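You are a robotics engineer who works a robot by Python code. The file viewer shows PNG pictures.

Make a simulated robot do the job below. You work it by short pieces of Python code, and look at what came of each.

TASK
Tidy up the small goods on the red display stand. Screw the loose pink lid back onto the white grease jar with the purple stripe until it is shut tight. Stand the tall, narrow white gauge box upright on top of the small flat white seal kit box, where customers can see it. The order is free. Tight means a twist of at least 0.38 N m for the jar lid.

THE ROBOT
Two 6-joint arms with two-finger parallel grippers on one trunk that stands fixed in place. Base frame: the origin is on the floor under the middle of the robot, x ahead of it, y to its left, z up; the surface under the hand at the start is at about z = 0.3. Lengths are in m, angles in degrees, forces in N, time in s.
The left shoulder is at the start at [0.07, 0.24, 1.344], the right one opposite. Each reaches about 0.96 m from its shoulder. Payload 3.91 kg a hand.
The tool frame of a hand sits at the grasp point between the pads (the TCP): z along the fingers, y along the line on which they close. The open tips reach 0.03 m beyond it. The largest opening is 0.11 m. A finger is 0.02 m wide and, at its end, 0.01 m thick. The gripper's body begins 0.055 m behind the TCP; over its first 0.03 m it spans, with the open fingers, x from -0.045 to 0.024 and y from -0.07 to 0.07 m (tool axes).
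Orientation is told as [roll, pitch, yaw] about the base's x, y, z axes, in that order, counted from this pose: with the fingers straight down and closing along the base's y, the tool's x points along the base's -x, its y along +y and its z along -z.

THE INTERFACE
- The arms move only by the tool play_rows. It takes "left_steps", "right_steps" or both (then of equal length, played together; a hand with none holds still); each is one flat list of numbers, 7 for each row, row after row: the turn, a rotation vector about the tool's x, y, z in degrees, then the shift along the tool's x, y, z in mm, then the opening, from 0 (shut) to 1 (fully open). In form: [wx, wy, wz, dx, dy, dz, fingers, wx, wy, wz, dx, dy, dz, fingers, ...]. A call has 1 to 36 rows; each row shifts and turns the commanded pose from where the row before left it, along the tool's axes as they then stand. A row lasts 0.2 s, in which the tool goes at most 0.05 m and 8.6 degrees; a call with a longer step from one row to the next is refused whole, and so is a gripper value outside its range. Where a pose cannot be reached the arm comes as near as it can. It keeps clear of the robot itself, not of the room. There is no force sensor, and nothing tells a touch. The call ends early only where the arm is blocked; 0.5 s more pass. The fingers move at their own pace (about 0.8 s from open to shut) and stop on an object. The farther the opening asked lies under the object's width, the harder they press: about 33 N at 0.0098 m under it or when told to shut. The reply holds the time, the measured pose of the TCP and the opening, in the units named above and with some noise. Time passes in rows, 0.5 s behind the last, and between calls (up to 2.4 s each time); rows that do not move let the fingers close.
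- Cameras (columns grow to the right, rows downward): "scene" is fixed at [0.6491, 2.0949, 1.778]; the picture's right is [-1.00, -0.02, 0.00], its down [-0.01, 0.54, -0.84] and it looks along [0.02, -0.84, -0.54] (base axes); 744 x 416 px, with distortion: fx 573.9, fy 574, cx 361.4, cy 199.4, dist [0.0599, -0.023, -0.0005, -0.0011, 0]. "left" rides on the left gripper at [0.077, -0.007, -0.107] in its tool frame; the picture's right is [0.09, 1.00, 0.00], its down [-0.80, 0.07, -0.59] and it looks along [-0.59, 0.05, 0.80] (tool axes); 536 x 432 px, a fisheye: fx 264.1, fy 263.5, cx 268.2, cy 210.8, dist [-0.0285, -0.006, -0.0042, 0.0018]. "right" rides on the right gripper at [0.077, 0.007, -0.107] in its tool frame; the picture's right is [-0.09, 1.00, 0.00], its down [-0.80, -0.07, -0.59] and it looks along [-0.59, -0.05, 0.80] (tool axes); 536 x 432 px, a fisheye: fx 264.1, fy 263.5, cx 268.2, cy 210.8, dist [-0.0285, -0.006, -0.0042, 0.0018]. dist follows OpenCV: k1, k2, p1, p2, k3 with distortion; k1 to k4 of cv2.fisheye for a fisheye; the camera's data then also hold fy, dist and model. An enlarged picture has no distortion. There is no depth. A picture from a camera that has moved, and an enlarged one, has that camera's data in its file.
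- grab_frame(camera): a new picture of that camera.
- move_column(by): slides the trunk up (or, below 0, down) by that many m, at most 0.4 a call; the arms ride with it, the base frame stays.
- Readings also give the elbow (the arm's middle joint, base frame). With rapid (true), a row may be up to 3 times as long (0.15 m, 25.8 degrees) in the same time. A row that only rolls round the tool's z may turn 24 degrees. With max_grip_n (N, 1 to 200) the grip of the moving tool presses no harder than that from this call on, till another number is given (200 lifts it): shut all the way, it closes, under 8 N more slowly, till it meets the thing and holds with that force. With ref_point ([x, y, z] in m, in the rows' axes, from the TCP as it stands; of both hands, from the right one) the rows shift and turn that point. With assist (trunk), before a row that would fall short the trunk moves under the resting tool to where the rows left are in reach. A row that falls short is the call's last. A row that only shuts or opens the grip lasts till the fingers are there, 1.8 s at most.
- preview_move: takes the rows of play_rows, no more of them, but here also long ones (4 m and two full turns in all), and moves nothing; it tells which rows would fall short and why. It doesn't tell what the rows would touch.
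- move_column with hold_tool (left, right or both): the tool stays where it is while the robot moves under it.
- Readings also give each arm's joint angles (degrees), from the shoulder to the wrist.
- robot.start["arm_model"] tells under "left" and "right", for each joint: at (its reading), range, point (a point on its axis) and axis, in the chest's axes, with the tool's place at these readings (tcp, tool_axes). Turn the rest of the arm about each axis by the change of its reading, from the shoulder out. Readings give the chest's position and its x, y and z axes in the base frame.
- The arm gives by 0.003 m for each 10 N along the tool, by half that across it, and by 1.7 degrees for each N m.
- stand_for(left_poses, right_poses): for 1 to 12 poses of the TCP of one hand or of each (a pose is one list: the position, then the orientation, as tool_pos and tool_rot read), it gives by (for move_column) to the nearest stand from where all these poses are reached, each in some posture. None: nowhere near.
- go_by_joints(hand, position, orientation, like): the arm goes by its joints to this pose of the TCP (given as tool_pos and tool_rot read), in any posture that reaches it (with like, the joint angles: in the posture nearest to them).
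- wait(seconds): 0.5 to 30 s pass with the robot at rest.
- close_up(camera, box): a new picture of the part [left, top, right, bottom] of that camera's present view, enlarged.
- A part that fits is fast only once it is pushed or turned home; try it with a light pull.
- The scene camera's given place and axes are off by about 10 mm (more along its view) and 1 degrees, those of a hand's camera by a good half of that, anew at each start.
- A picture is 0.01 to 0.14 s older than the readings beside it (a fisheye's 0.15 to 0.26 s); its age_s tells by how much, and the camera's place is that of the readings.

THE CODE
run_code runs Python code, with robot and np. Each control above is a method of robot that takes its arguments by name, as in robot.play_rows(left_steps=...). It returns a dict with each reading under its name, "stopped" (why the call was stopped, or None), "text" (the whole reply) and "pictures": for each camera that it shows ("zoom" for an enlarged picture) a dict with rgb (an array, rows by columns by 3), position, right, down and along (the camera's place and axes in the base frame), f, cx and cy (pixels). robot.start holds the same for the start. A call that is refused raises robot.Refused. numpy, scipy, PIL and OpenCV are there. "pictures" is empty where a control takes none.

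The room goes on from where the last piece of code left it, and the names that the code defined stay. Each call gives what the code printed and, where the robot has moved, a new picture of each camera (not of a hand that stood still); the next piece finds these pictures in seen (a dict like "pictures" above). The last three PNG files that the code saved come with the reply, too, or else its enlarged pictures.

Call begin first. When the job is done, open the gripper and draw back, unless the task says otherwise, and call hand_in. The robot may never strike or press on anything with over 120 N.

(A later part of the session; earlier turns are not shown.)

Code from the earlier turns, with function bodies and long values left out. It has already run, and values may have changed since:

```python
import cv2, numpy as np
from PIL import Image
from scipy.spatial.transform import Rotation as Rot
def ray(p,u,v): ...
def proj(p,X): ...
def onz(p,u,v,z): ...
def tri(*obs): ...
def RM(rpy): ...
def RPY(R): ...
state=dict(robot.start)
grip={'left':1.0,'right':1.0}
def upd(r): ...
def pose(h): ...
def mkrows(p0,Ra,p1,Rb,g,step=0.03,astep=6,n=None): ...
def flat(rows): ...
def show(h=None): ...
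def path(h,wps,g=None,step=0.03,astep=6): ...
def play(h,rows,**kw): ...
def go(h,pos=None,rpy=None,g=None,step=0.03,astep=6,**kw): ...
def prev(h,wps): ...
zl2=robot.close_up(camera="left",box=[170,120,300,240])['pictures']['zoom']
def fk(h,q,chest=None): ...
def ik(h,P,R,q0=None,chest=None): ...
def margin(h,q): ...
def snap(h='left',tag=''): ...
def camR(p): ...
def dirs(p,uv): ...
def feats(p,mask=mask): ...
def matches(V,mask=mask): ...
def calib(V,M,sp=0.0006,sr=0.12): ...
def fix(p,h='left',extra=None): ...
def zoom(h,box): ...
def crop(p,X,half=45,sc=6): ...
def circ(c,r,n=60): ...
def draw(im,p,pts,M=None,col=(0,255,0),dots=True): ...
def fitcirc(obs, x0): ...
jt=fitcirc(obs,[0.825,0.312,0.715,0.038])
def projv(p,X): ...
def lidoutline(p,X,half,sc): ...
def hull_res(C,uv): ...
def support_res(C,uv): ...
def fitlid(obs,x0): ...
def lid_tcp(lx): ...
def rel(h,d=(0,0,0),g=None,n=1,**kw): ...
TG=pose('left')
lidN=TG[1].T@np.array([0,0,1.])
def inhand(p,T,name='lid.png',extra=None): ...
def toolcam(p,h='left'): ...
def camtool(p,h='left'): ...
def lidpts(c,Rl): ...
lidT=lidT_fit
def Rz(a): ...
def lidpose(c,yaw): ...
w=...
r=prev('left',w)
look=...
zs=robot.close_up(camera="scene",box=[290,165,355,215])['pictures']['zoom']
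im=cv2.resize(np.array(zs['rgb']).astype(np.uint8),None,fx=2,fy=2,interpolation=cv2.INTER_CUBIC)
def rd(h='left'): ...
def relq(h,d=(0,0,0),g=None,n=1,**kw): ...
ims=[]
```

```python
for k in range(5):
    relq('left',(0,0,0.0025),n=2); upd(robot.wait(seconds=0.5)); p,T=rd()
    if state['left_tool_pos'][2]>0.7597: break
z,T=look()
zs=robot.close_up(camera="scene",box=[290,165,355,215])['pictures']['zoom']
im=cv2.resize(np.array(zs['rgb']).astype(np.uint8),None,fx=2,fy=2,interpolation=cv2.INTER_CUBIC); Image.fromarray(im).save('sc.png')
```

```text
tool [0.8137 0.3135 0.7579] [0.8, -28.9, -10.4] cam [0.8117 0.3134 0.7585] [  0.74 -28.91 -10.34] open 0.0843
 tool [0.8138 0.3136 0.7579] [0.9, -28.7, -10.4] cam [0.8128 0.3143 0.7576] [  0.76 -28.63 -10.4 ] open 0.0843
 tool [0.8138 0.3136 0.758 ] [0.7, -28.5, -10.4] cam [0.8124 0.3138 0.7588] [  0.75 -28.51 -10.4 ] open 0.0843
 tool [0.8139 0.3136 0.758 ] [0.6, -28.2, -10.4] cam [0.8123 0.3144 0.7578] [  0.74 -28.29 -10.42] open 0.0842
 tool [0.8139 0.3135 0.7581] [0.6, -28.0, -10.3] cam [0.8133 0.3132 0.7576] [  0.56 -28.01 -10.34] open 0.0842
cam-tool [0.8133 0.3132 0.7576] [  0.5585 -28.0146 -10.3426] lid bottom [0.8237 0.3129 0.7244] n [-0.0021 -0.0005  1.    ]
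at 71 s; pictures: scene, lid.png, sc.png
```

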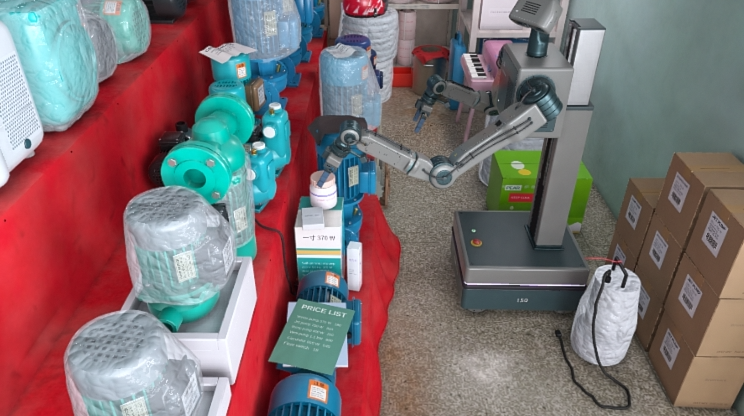

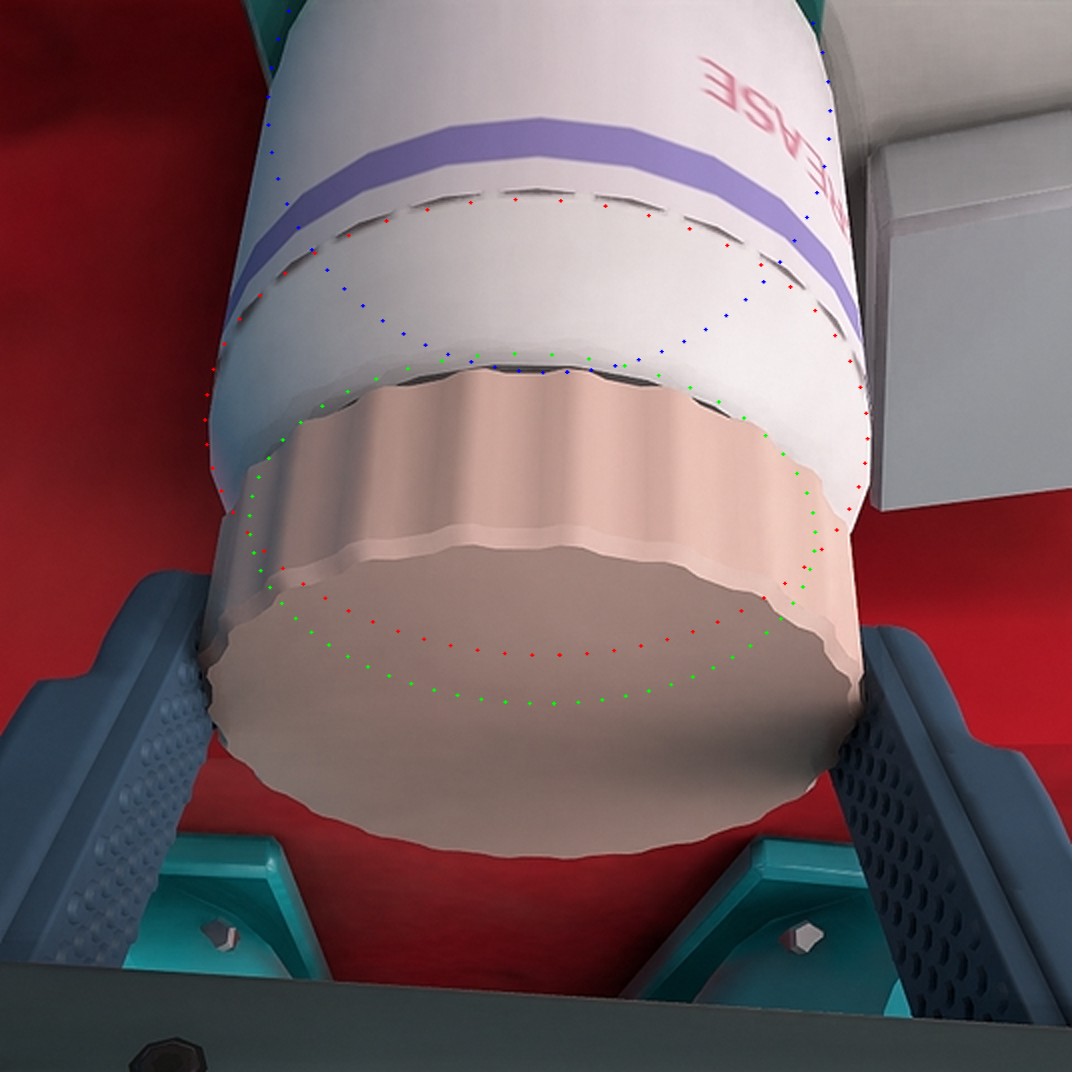

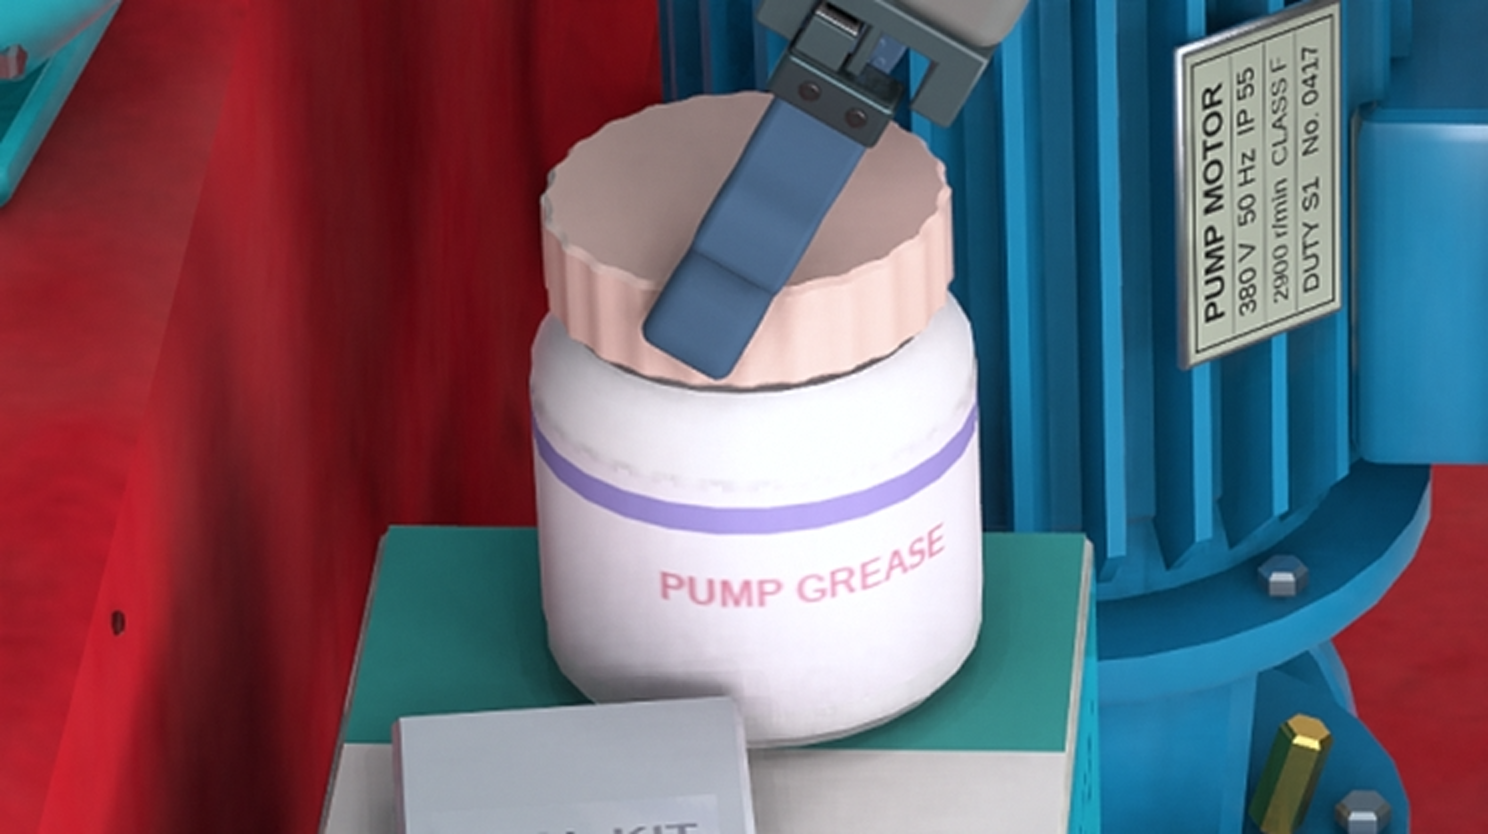

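```python
lidC=np.array([0.0048,0.0,0.0348])
def twistrows(h,deg,n,c,axis,dz=0.0,g=None):
    # turn about 'axis' (tool frame, pointing up) through c (tool frame); deg<0 = clockwise from above
    g=grip[h] if g is None else g
    w=np.array(axis)/np.linalg.norm(axis)*deg/n; dR=Rot.from_rotvec(np.radians(w)).as_matrix()
    d=((np.eye(3)-dR)@c+np.array(axis)*dz/n)*1000
    return [list(w)+list(d)+[g] for _ in range(n)]
def scz(box=[300,168,345,212]): return np.array(robot.close_up(camera="scene",box=box)['pictures']['zoom']['rgb'])[:,170:580]
relq('left',(0,0,-0.0015),n=1)
ims=[scz()]
for k in range(4):
    play('left',twistrows('left',-14,4,lidC,lidN,dz=-0.0002)); upd(robot.wait(seconds=0.5)); p,T=rd(); ims.append(scz())
Image.fromarray(np.hstack(ims)).save('sc.png')
```

```text
tool [0.8131 0.3157 0.758 ] [0.8, -28.2, -24.3] cam [0.8129 0.3165 0.7577] [  0.74 -28.2  -24.32] open 0.0842
 tool [0.8145 0.318  0.759 ] [0.8, -28.2, -38.4] cam [0.8157 0.3183 0.7583] [  0.95 -28.11 -38.47] open 0.0842
 tool [0.8168 0.32   0.7583] [0.8, -27.9, -52.2] cam [0.8174 0.321  0.7589] [  0.9  -27.92 -52.25] open 0.0842
 tool [0.8195 0.3214 0.7579] [0.9, -27.9, -66.4] cam [0.8189 0.3221 0.7561] [  0.84 -27.84 -66.42] open 0.0842
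at 78 s; pictures: scene, left
```

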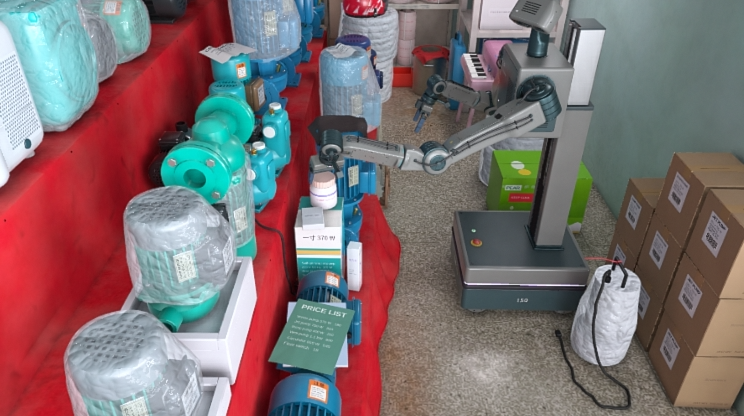

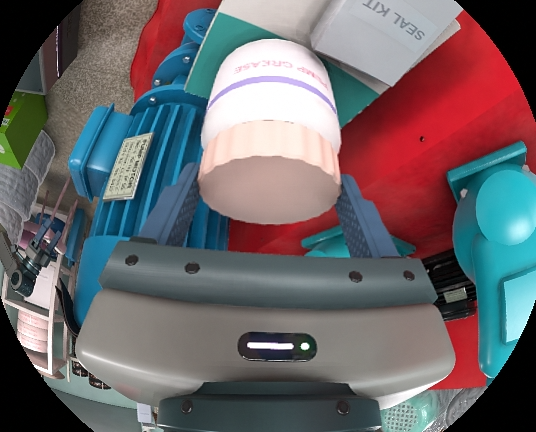

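View /workdir/runs/start0/sc.png

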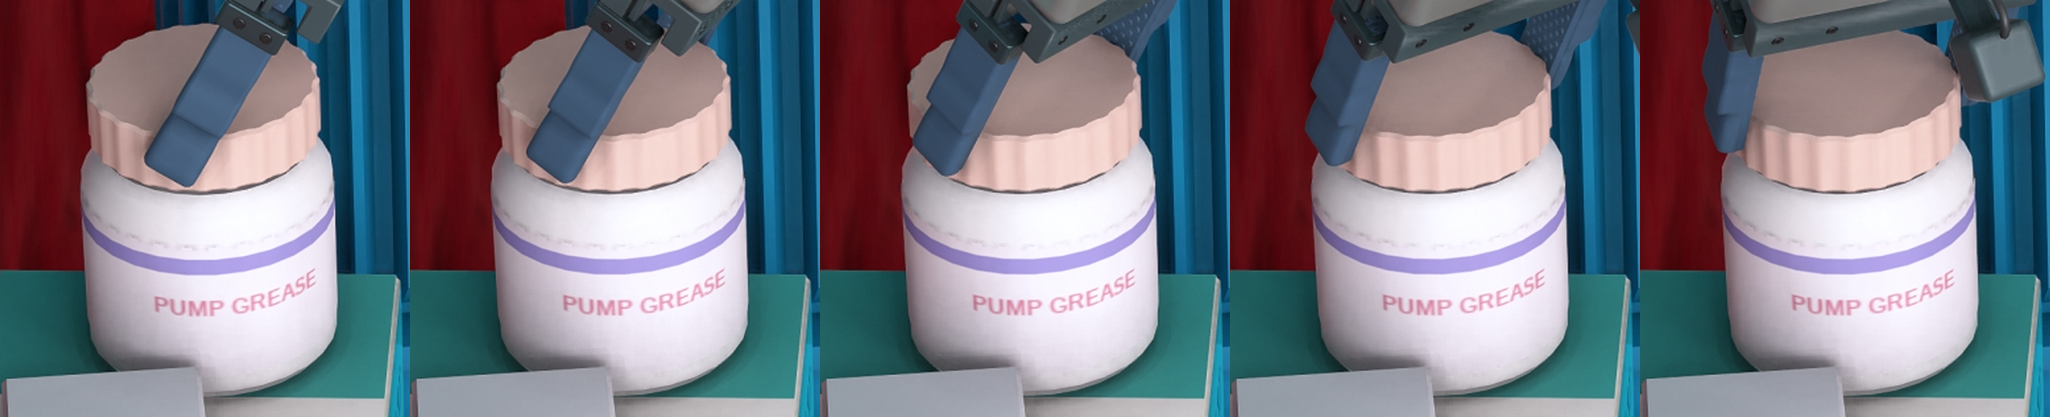

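```python
def setg(h,g,**kw):
    r=play(h,[[0,0,0,0,0,0,g]],**kw); return r
def back(deg):
    setg('left',0.97); play('left',twistrows('left',deg,int(np.ceil(abs(deg)/6)),lidC,lidN)); upd(robot.wait(seconds=0.5))
relq('left',(0,0,0.002),n=1)
ims=[]
back(66); rd(); ims.append(scz())
setg('left',0.0,max_grip_n=25); upd(robot.wait(seconds=0.5)); rd()
for k in range(3):
    play('left',twistrows('left',-22,6,lidC,lidN,dz=-0.0003)); upd(robot.wait(seconds=0.5)); p,T=rd(); ims.append(scz())
Image.fromarray(np.hstack(ims)).save('sc1.png')
```

```text
tool [0.8105 0.3099 0.7588] [0.6, -28.3, -0.2] cam [0.8123 0.3098 0.7567] [  0.59 -28.17  -0.23] open 0.1065
 tool [0.8109 0.3096 0.7589] [0.7, -28.2, -0.2] cam [0.8125 0.3101 0.7576] [  0.6  -28.04  -0.2 ] open 0.0859
 tool [0.8125 0.3155 0.7578] [0.7, -28.1, -22.0] cam [0.8126 0.3169 0.7568] [  0.63 -28.03 -21.98] open 0.0859
 tool [0.8167 0.3192 0.7564] [0.8, -28.1, -44.4] cam [0.8145 0.3189 0.757 ] [  0.57 -27.99 -44.36] open 0.0859
 tool [0.8201 0.3208 0.7584] [0.7, -28.1, -66.1] cam [0.8182 0.3213 0.7572] [  0.68 -28.03 -66.09] open 0.0859
at 92 s; pictures: scene, sc1.png
```

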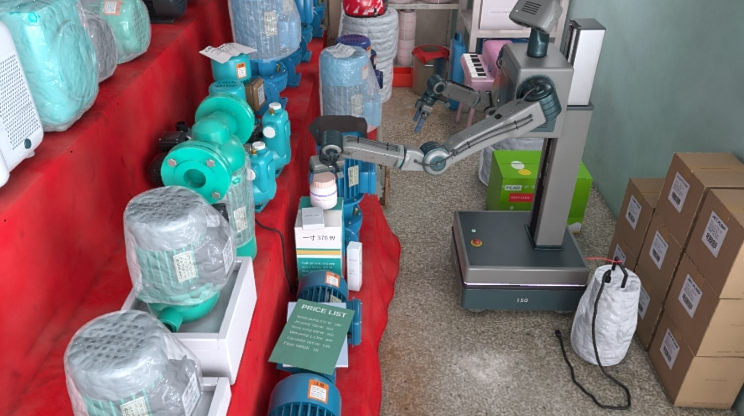

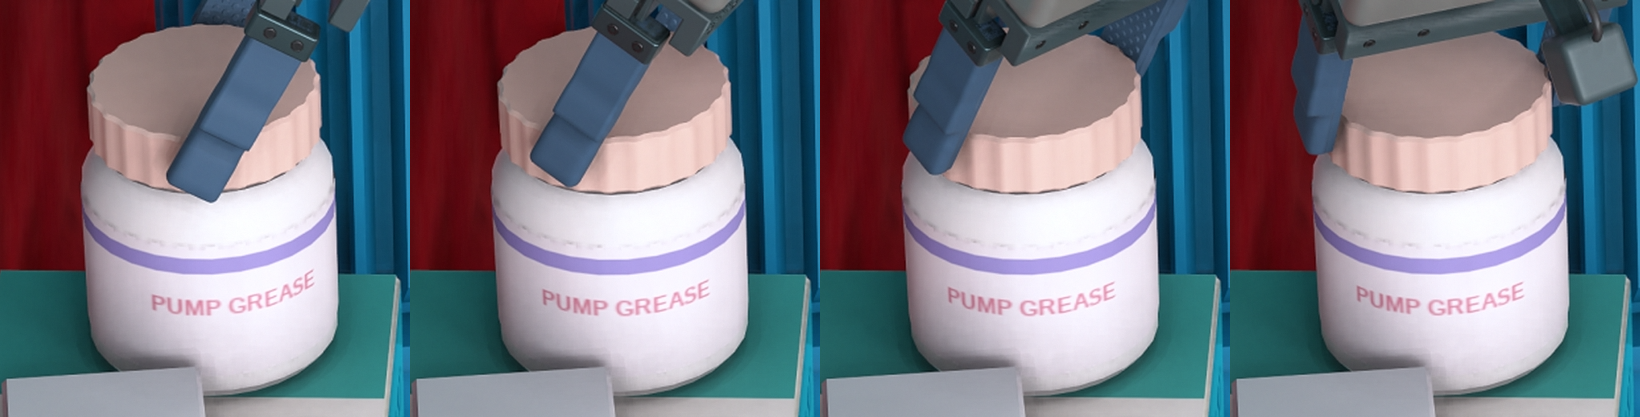

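```python
def stroke(name,press=0.003,first=False):
    ims=[]
    back(66); rd(); ims.append(scz())
    setg('left',0.0,max_grip_n=25); relq('left',(0,0,-press),n=2); upd(robot.wait(seconds=0.5)); rd()
    for k in range(3):
        play('left',twistrows('left',-22,6,lidC,lidN,dz=-0.0002)); upd(robot.wait(seconds=0.5)); p,T=rd(); ims.append(scz())
    relq('left',(0,0,press),n=2)
    Image.fromarray(np.hstack(ims)).save(name)
stroke('sc2.png')
```

```text
tool [0.8137 0.3115 0.7571] [0.6, -27.8, 0.0] cam [0.8126 0.3109 0.7555] [  0.47 -27.8    0.02] open 0.107
 tool [0.8132 0.3115 0.7575] [0.6, -27.9, 0.0] cam [0.8124 0.3108 0.758 ] [  0.57 -27.97  -0.03] open 0.0868
 tool [0.812  0.3139 0.7568] [0.6, -28.2, -22.2] cam [0.8134 0.3127 0.7576] [  0.63 -28.15 -22.22] open 0.0868
 tool [0.8146 0.3188 0.7569] [0.6, -28.2, -44.0] cam [0.8153 0.3196 0.7568] [  0.49 -28.17 -43.9 ] open 0.0868
 tool [0.8193 0.3214 0.7565] [0.6, -28.2, -66.1] cam [0.8192 0.3204 0.7559] [  0.59 -28.33 -66.16] open 0.0868
at 107 s; pictures: scene, sc2.png
```

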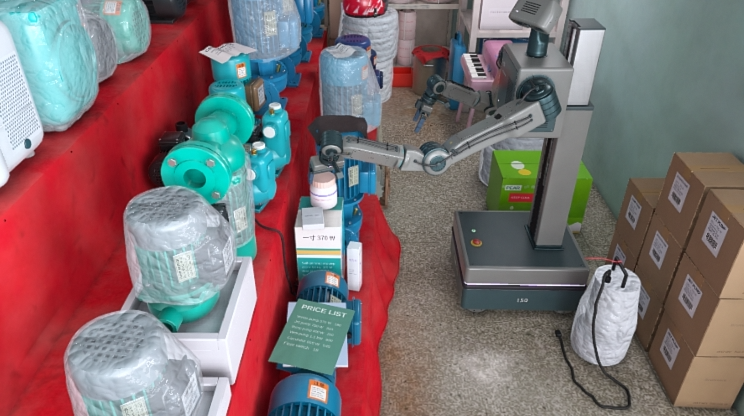

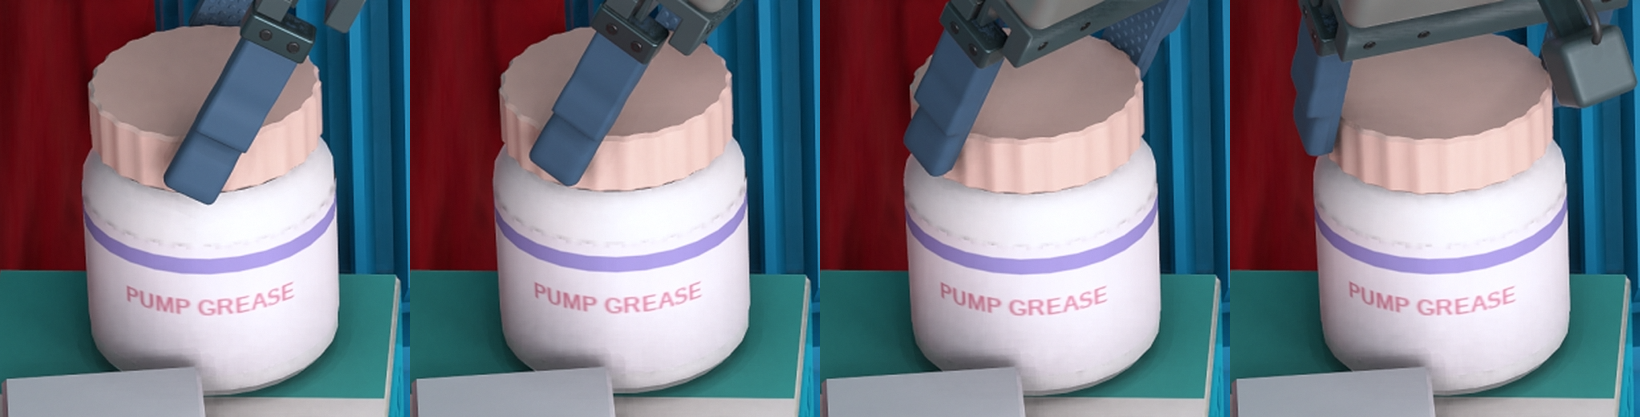

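```python
setg('left',1.0)
p,R=pose('left')
aJ=RM([0,-80,-18])[:,2]; JC=np.array([0.8245,0.3127]); 
GJ=np.r_[JC-0.010*aJ[:2],0.674]; print(GJ)
w=[(p-0.03*R[:,2]+[0,0,0.02],None),([0.74,0.38,0.82],[0,-35,-30]),(GJ-0.16*aJ+[0,0,0.02],[0,-65,-18])]
r=prev('left',w)
if 'every row' in r['text']:
    play('left',path('left',w,step=0.02)); show('left')
    pC=fix(snap('left','before jar'))
    zq=zoom('left',[170,60,400,260]); Image.fromarray(zq['rgb']).save('z.png')
```

```text
[0.8151 0.3157 0.674 ]
every row is in reach
left [0.6649 0.3649 0.7232] [0.1, -64.7, -18.2] open 0.1097 J [13.4, 31.7, 0.0, 104.8, 45.4, -51.8, -10.9] elb [0.1715, 0.4554, 0.6643]
at 112 s; pictures: scene, left, z.png
```

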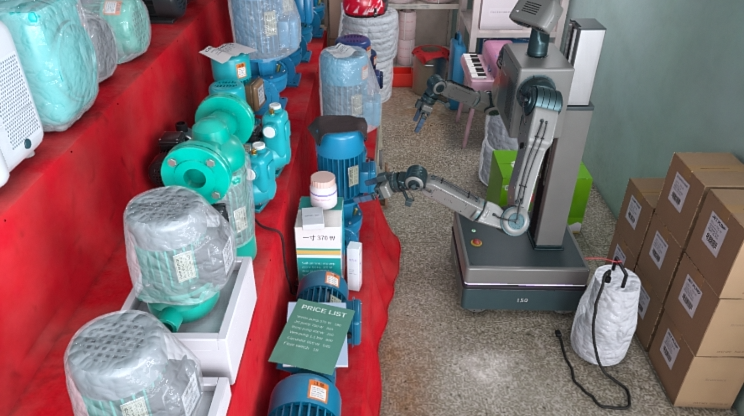

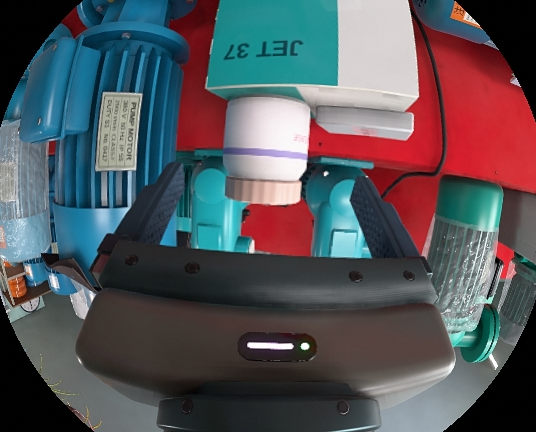

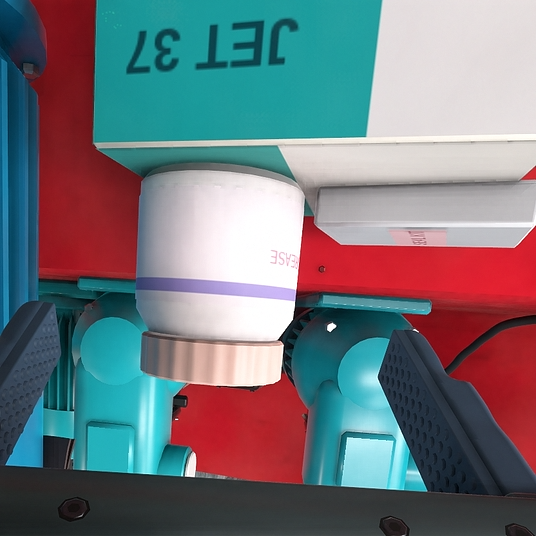

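```python
c=fix(zl2)
print('carton',tri((zq,94,147),(c,58,122)),tri((zq,277,146),(c,256,140)))
print('seal',tri((zq,316,224),(c,276,292)),tri((zq,341,245),(c,295,415)),tri((zq,516,247),(c,501,407)))
im=cv2.resize(np.array(zq['rgb']).astype(np.uint8),None,fx=2,fy=2,interpolation=cv2.INTER_CUBIC); Mx=np.array([[2,0,.5],[0,2,.5]])
for zz,rr,col in ((0.7158,0.04,(0,255,0)),(0.70,0.048,(255,0,0)),(0.632,0.048,(0,0,255)),(0.7215,0.043,(255,255,0)),(0.7405,0.043,(255,255,0))):
    draw(im,zq,circ([*JC,zz],rr),Mx,col)
Image.fromarray(im).save('z.png')
```

```text
carton (array([0.7559, 0.2667, 0.6282]), [0.0003894223126164322, 0.00038942231261640303]) (array([0.7567, 0.3562, 0.6281]), [0.0001607492797183558, 0.00016074927971830363])
seal (array([0.8239, 0.3685, 0.6494]), [0.000767696108860186, 0.0007676961088601411]) (array([0.8964, 0.3791, 0.6517]), [0.0010223686399529087, 0.0010223686399529097]) (array([0.8829, 0.486 , 0.6497]), [0.0007634166986802734, 0.0007634166986802811])
at 112 s; pictures: z.png
```

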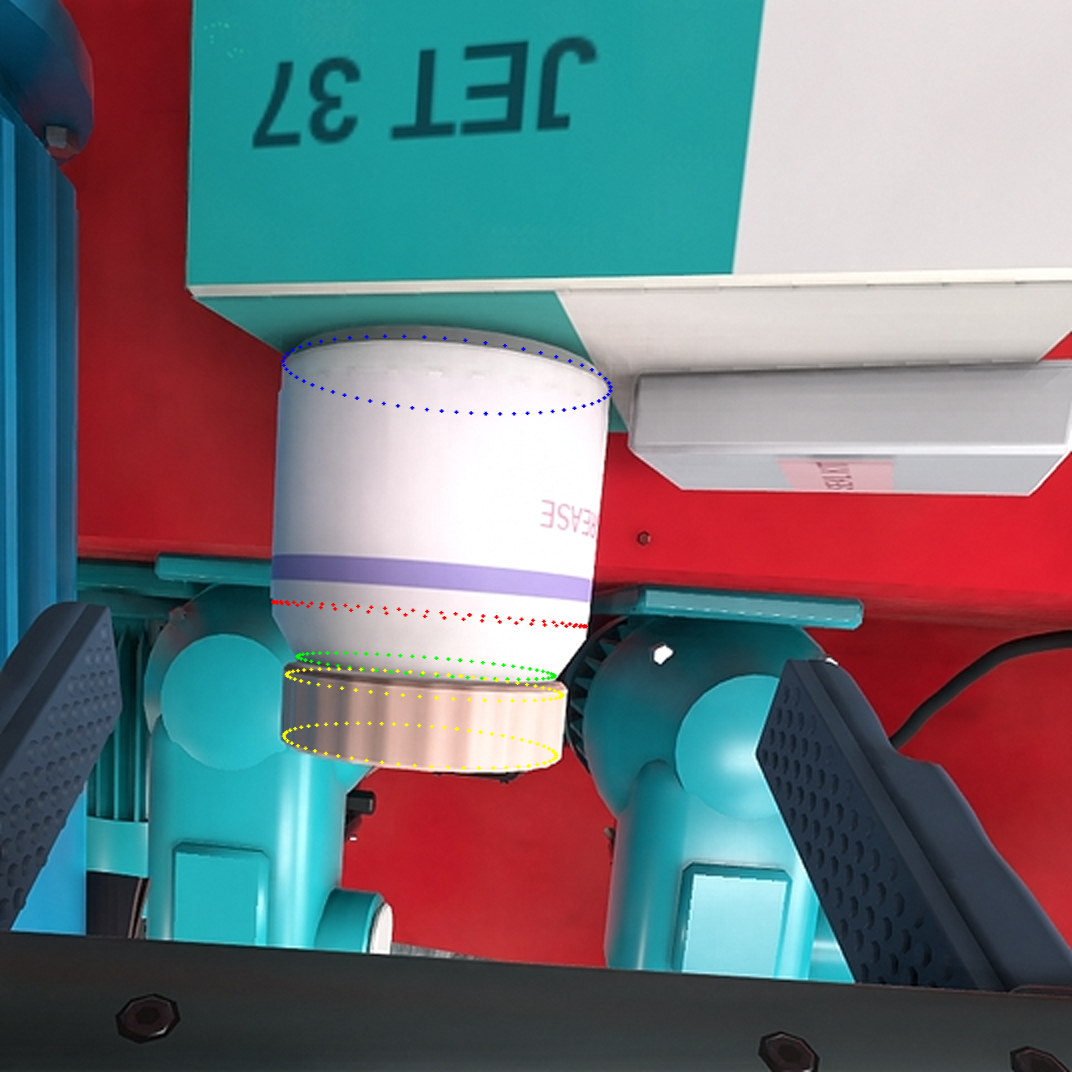

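```python
JC=np.array([0.8245,0.3130]); oJ=[0,-80,-18]
GJ=np.r_[JC-0.010*aJ[:2],0.676]
ah=np.r_[aJ[:2]/np.linalg.norm(aJ[:2]),0]
go('left',GJ-0.13*ah+[0,0,0.005],oJ,step=0.015)
go('left',GJ-0.065*ah,oJ,step=0.012)
def jarlook(h='left',box=[140,40,400,260],C=None,z0=0.628,name='z.png'):
    C=JC if C is None else C
    zq=zoom(h,box)
    im=cv2.resize(np.array(zq['rgb']).astype(np.uint8),None,fx=2,fy=2,interpolation=cv2.INTER_CUBIC); Mx=np.array([[2,0,.5],[0,2,.5]])
    for zz,rr,col in ((0.70,0.048,(255,0,0)),(0.632,0.048,(0,0,255)),(0.7215,0.043,(255,255,0)),(0.7405,0.043,(255,255,0))):
        draw(im,zq,circ([*C,zz-0.628+z0],rr),Mx,col)
    Image.fromarray(im).save(name); return zq
zq2=jarlook()
```

```text
left [0.6918 0.3569 0.6805] [1.3, -79.9, -19.4] open 0.1097 J [10.9, 25.8, 0.0, 94.5, 59.7, -29.6, -33.0] elb [0.1573, 0.4194, 0.6391]
left [0.7545 0.3349 0.6769] [-1.6, -80.0, -16.1] open 0.1097 J [19.8, 19.1, 0.0, 84.1, 58.8, -31.0, -39.3] elb [0.2209, 0.3746, 0.6386]
at 115 s; pictures: scene, left, z.png
```

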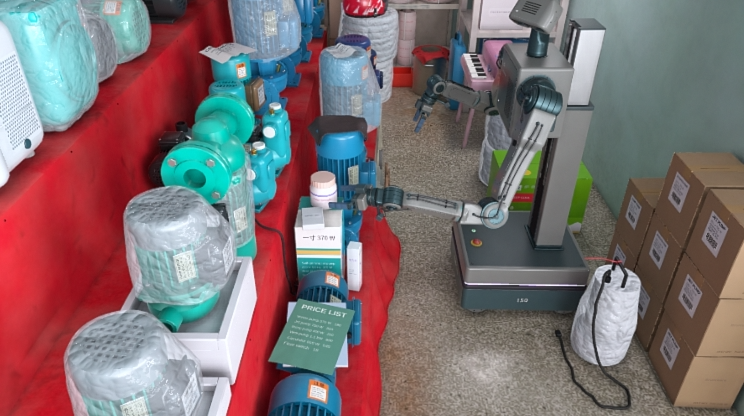

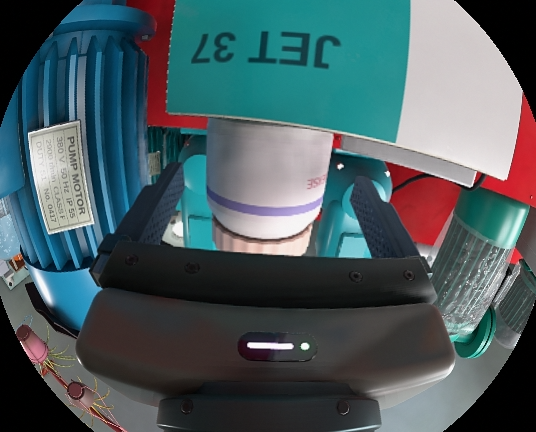

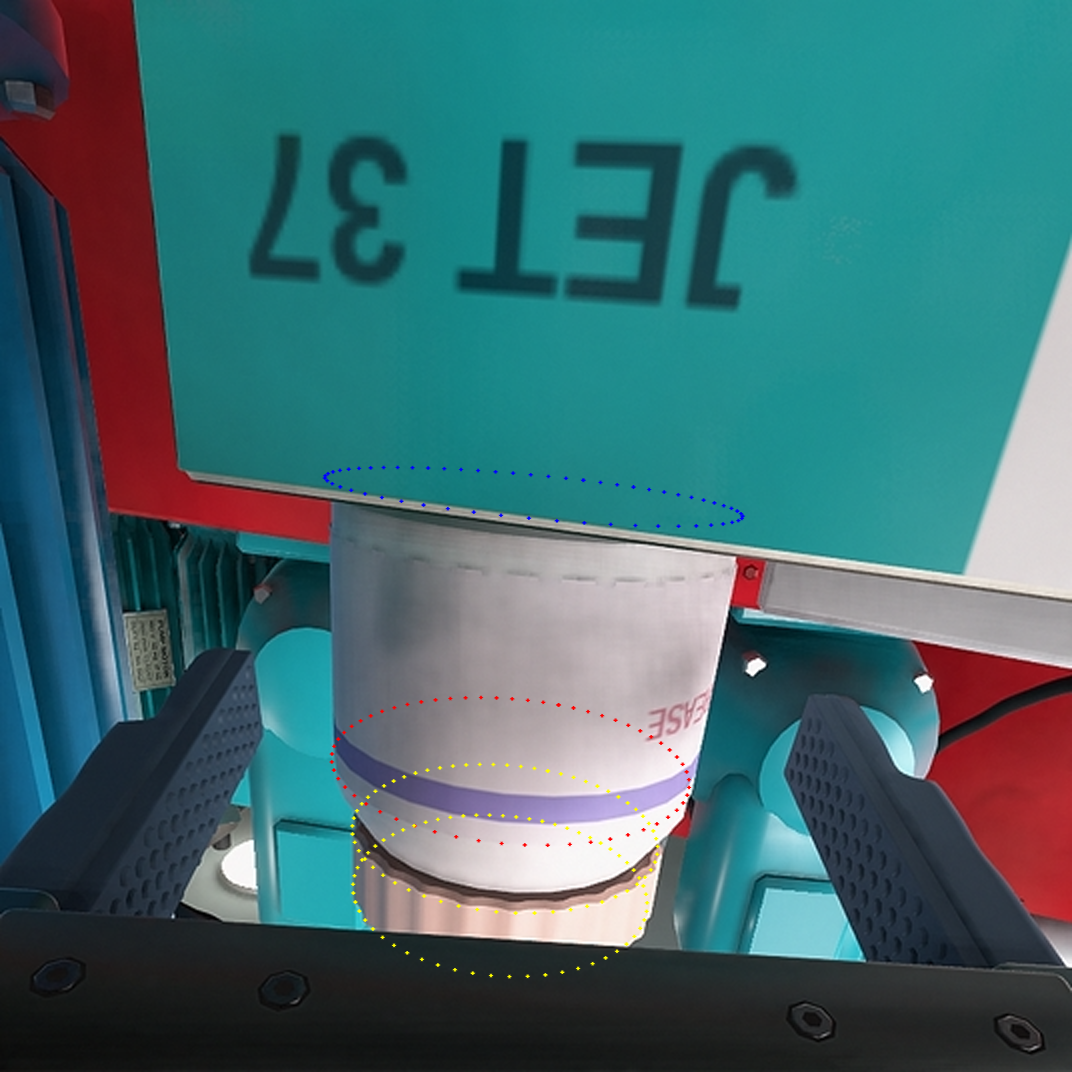

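```python
RJ=RM([0,-87,-18]); aJ=RJ[:,2]
GJ=np.r_[JC-0.010*ah[:2],0.669]
go('left',GJ-0.065*ah,RJ,step=0.01,astep=3)
p,T=rd(); print('axes',T[1][:,1],T[1][:,2])
go('left',GJ-0.025*ah,RJ,step=0.008)
p,T=rd(); print('axes',T[1][:,1],T[1][:,2])
zq2=jarlook()
zs=robot.close_up(camera="scene",box=[290,160,400,235])['pictures']['zoom']; Image.fromarray(zs['rgb']).save('sc.png')
```

```text
left [0.7521 0.3374 0.6678] [5.6, -87.0, -23.9] open 0.1097 J [18.7, 18.7, 0.0, 80.6, 78.2, -24.7, -59.3] elb [0.2145, 0.3739, 0.6364]
 tool [0.7521 0.3374 0.6678] [5.6, -87.0, -23.9] cam [0.7521 0.3378 0.6691] [  5.1  -87.09 -23.36] open 0.1097
axes [0.3135 0.9496 0.0045] [ 0.9485 -0.3129 -0.0505]
left [0.7922 0.3245 0.6672] [-3.7, -87.1, -14.1] open 0.1097 J [24.4, 15.5, 0.0, 73.5, 78.5, -24.8, -63.0] elb [0.2525, 0.3513, 0.6465]
 tool [0.7922 0.3245 0.6672] [-3.7, -87.1, -14.1] cam [0.7907 0.3241 0.6698] [ -2.99 -87.13 -14.87] open 0.1097
axes [ 0.3066  0.9518 -0.0026] [ 0.9506 -0.3064 -0.05  ]
at 118 s; pictures: scene, left, z.png, sc.png
```

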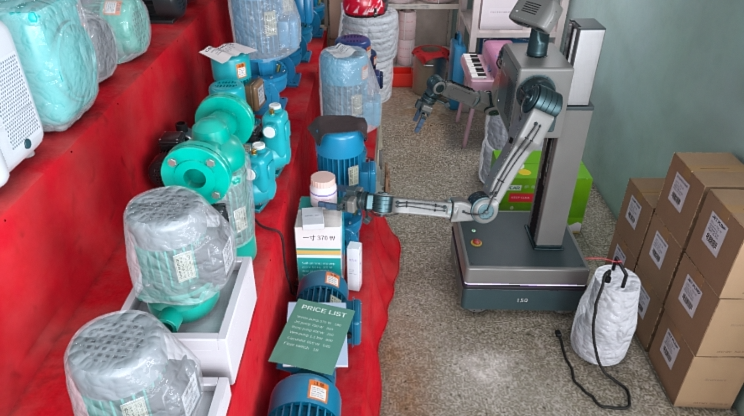

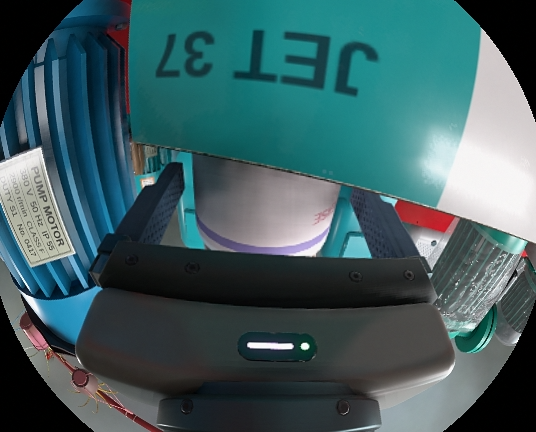

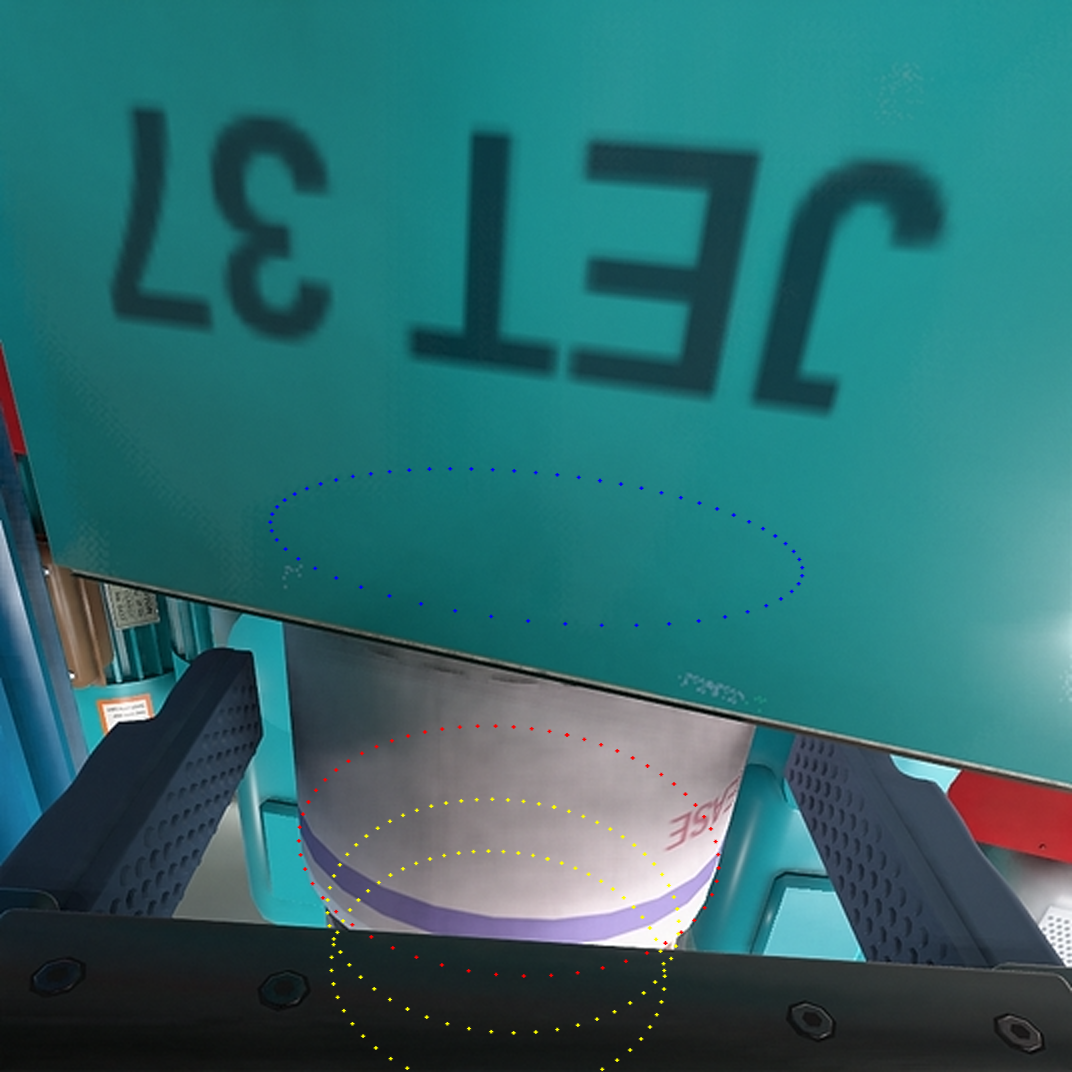

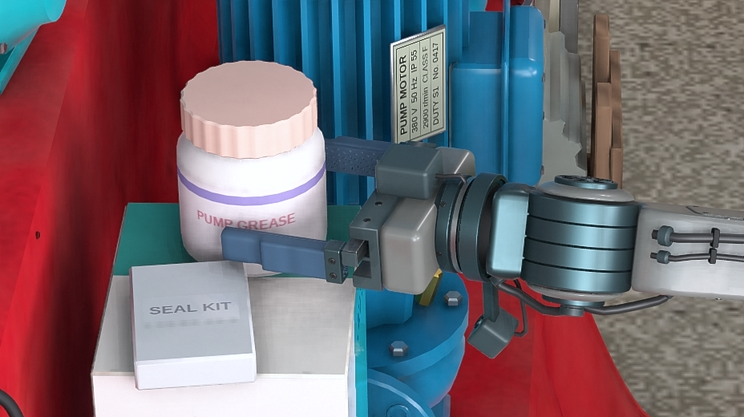

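```python
yv=RJ[:,1]
relq('left',0.025*ah-0.0008*yv,n=5); rd()
setg('left',0.0,max_grip_n=32); upd(robot.wait(seconds=0.7)); p,TJ=rd(); TJm=pose('left')
a=np.array(robot.close_up(camera="scene",box=[290,160,400,235])['pictures']['zoom']['rgb'])
relq('left',(0,0,0.012),n=4); upd(robot.wait(seconds=0.5)); rd()
b=np.array(robot.close_up(camera="scene",box=[290,160,400,235])['pictures']['zoom']['rgb'])
Image.fromarray(np.hstack([a,b])).save('sc.png')
```

```text
tool [0.8161 0.3153 0.6681] [-3.7, -87.1, -14.1] cam [0.8145 0.3154 0.6684] [ -4.68 -87.21 -13.11] open 0.1097
 tool [0.816  0.3149 0.6686] [-3.0, -87.2, -14.7] cam [0.8132 0.3145 0.6696] [ -3.42 -87.13 -14.48] open 0.0954
 tool [0.8173 0.3145 0.6816] [-1.1, -87.1, -16.7] cam [0.8148 0.315  0.6824] [ -0.74 -87.14 -17.08] open 0.0954
at 124 s; pictures: scene, left, sc.png
```

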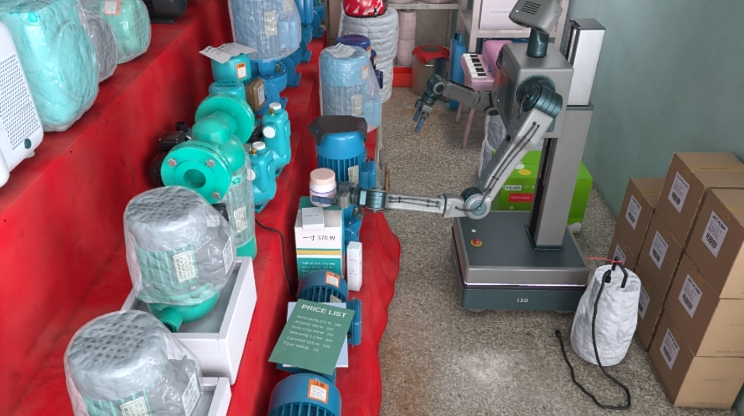

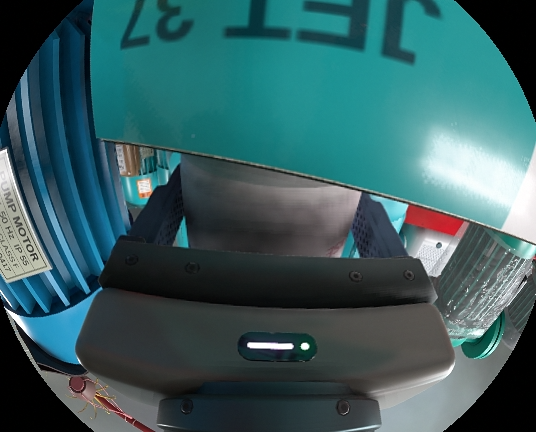

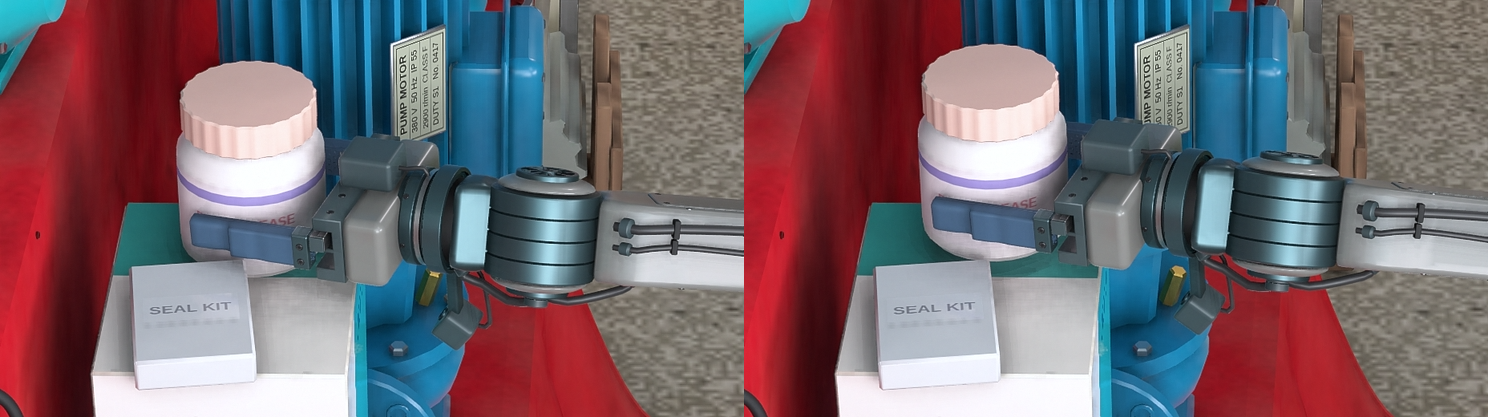

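```python
PJ=(TJ[0]+TJm[0])/2; RJg=TJ[1]
jarT=RJg.T@(np.r_[JC,0.628]-PJ); jarT[1]=0; jarN=RJg.T@np.array([0,0,1.]); print(jarT,jarN)
relq('left',(0,0,0.02),n=3)
p,R=pose('left')
go('left',p-0.21*ah+[0,0,0.02],None,step=0.015)
r=upd(robot.move_column(by=0.40)); show(); print(state['chest position'])
def jarpose(c,yaw):
    R=Rz(yaw+18)@RJg; return np.array(c)-R@jarT,R
for c in ([0.52,-0.11,0.78],[0.52,-0.13,0.76],[0.54,-0.12,0.78],[0.50,-0.13,0.76]):
  for yaw in (-70,-85):
    P,R=jarpose(c,yaw); a=ik('left',P,R,q0=[0,0,0,90,60,-50,-70]); b=ik('right',np.array(c)+[0,0,0.126],[0,0,40],q0=[20,0,0,80,0,-100,0])
    print(c,yaw,'L',a,'R',b[:2])
```

```text
[0.0406 0.     0.012 ] [-0.9987 -0.003  -0.05  ]
left [0.617  0.3791 0.722 ] [-1.7, -87.3, -16.2] open 0.0954 J [-1.2, 37.6, 0.0, 106.8, 65.8, -16.5, -26.6] elb [0.0834, 0.489, 0.6756]
left [0.6166 0.3791 1.1217] [-1.8, -87.1, -16.1] open 0.0954 J [-1.3, 37.5, 0.0, 106.8, 65.8, -16.4, -26.6] elb [0.0833, 0.4913, 1.0728]
right [ 0.4408 -0.3619  1.0561] [-0.1, -21.9, 0.2] open 0.1099 J [-3.8, 39.8, 0.0, 130.6, 35.6, -96.8, 24.8] elb [0.071, -0.502, 1.0803]
[0.0042, -0.0003, 1.3979]
[0.52, -0.11, 0.78] -70 L (array([   7.6,  -14.6,    0. ,   54.7,   85.2,  -62.5, -118.3]), 0.0, array([0.143, 0.134, 1.008])) R (array([  11.4,  -19. ,    0. ,   93.5,  -19.4, -104.8,  -41.2]), 0.0)
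[0.52, -0.11, 0.78] -85 L (array([  16.2,  -12.6,    0. ,   44.1,   81.2,  -75.2, -118.7]), 0.0, array([0.201, 0.148, 1.02 ])) R (array([  11.4,  -19. ,    0. ,   93.5,  -19.4, -104.8,  -41.2]), 0.0)
[0.52, -0.13, 0.76] -70 L (array([  10.5,  -15.5,    0. ,   46.5,   87.8,  -61. , -124.4]), 0.0, array([0.162, 0.127, 1.014])) R (array([  10.9,  -15.7,    0. ,   92.1,  -15.9, -102.9,  -40.6]), 0.0)
[0.52, -0.13, 0.76] -85 L (array([  20.2,  -13.5,    0. ,   33.5,   83.2,  -73. , -125.4]), 0.0, array([0.227, 0.141, 1.032])) R (array([  10.9,  -15.7,    0. ,   92.1,  -15.9, -102.9,  -40.6]), 0.0)
[0.54, -0.12, 0.78] -70 L (array([  11.3,  -15. ,    0. ,   49.7,   86.2,  -61.5, -119.9]), 0.0, array([0.168, 0.131, 1.014])) R (array([  14.3,  -16.7,    0. ,   90.5,  -16.8, -104.8,  -40.2]), 0.0)
[0.54, -0.12, 0.78] -85 L (array([  20.8,  -12.9,    0. ,   37. ,   82.4,  -73.9, -121.3]), 0.0, array([0.231, 0.146, 1.032])) R (array([  14.3,  -16.7,    0. ,   90.5,  -16.8, -104.8,  -40.2]), 0.0)
[0.5, -0.13, 0.76] -70 L (array([   7. ,  -16. ,    0. ,   50.7,   86.4,  -61.5, -123.4]), 0.0, array([0.139, 0.124, 1.01 ])) R (array([   8. ,  -16.6,    0. ,   95.5,  -17. , -103.3,  -41.6]), 0.0)
[0.5, -0.13, 0.76] -85 L (array([  15.8,  -14. ,    0. ,   39.9,   81.4,  -73.6, -123.2]), 0.0, array([0.198, 0.138, 1.022])) R (array([   8. ,  -16.6,    0. ,   95.5,  -17. , -103.3,  -41.6]), 0.0)
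at 134 s; pictures: scene, right, left
```

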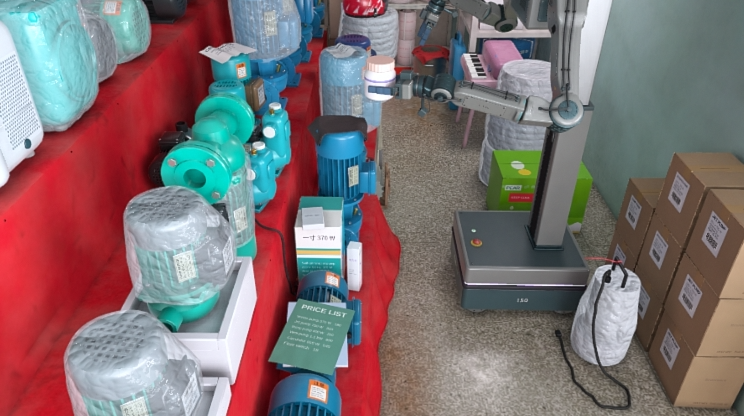

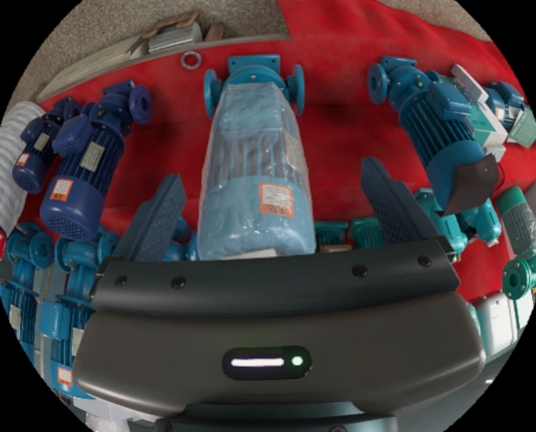

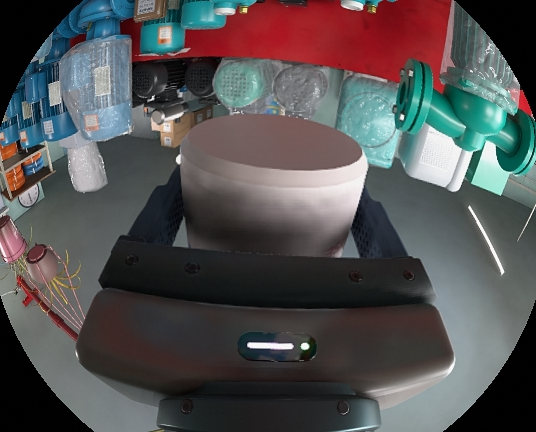

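```python
for c,yaw in (([0.52,-0.13,0.76],-75),([0.53,-0.11,0.77],-75),([0.53,-0.09,0.76],-80),([0.53,-0.15,0.75],-85)):
    print(c,yaw)
    c=np.array(c)
    prev('left',[jarpose([0.56,0.25,0.95],-50),jarpose([0.53,0.05,0.82],yaw),jarpose(c,yaw)])
    prev('right',[([0.50,-0.25,0.96],[0,-5,20]),(c+[0,0,0.17],[0,0,40]),(c+[0,0,0.126],[0,0,40])])
```

```text
[0.52, -0.13, 0.76] -75
left hand would fall short: row 13 (row 13: the arm would meet the robot's body; short by 0.033 m and 0.0 degrees; no clear posture reaches the last pose from here; with assist the robot looks for a place from which the rows are in reach)
right hand would fall short: row 7 (row 7: the arm would meet the robot's body; short by 0.03 m and 5.0 degrees; no clear posture reaches the last pose from here; it does with the tool turned by [12.0, 10.0, 0.0] degrees about the base axes; with assist the robot looks for a place from which the rows are in reach)
[0.53, -0.11, 0.77] -75
left hand would fall short: row 13 (row 13: the arm would meet the robot's body; short by 0.012 m and 0.0 degrees; no clear posture reaches the last pose from here; with assist the robot looks for a place from which the rows are in reach)
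right hand would fall short: row 7 (row 7: the arm would meet the robot's body; short by 0.047 m and 7.0 degrees; no clear posture reaches the last pose from here; it does with the tool turned by [12.0, 10.0, 0.0] degrees about the base axes; with assist the robot looks for a place from which the rows are in reach)
[0.53, -0.09, 0.76] -80
every row is in reach
right hand would fall short: row 7, 8 (row 7: the arm would meet the robot's body; short by 0.029 m and 4.0 degrees; no clear posture reaches the last pose from here; it does with the tool turned by [23.0, 19.0, 0.0] degrees about the base axes; with assist the robot looks for a place from which the rows are in reach)
[0.53, -0.15, 0.75] -85
left hand would fall short: row 14 (row 14: the arm would meet the robot's body; short by 0.038 m and 0.0 degrees; no clear posture reaches the last pose from here; with assist the robot looks for a place from which the rows are in reach)
right hand would fall short: row 7 (row 7: the arm would meet the robot's body; short by 0.005 m and 1.0 degrees; another posture of the arm reaches the last pose; with assist the robot looks for a place from which the rows are in reach)
at 134 s; pictures: scene
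```

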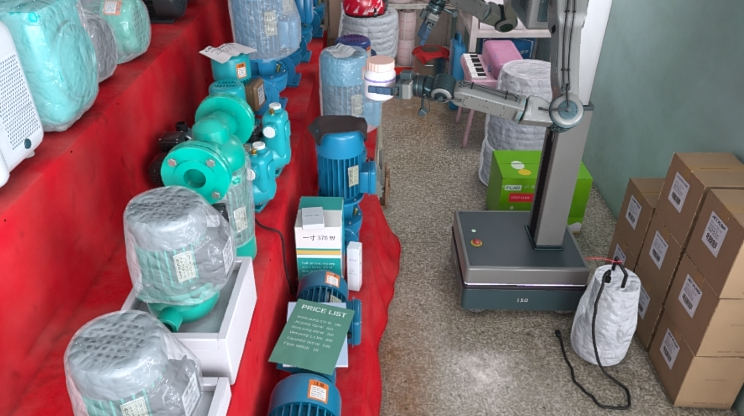

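```python
def okp(h,wps):
    r=robot.preview_move(**{h+'_steps':flat(path(h,wps,step=0.05,astep=8.5))}); return 'every row' in r['text']
for x in (0.56,0.60,0.64):
  for z in (0.78,0.86):
    sL='';sR=''
    for y in (-0.04,-0.07,-0.10,-0.13,-0.16):
        c=np.array([x,y,z])
        sL+=' %d'%okp('left',[jarpose([0.60,0.25,0.98],-50),jarpose([x,0.08,z+0.03],-85),jarpose(c,-85)])
        sR+=' %d'%okp('right',[([0.52,-0.28,0.98],[0,-8,20]),(np.array([x,-0.2,z+0.126]),[0,0,40]),(c+[0,0,0.126],[0,0,40])])
    print(x,z,'L',sL,' R',sR)
```

```text
0.56 0.78 L  1 1 1 1 0  R  0 0 0 0 1
0.56 0.86 L  1 1 0 0 0  R  0 0 0 0 0
0.6 0.78 L  1 1 0 0 0  R  0 0 0 1 1
0.6 0.86 L  1 1 1 0 0  R  0 0 0 0 1
0.64 0.78 L  0 0 0 0 0  R  0 0 1 1 1
0.64 0.86 L  1 1 1 1 1  R  0 0 0 1 1
at 134 s; pictures: scene
```

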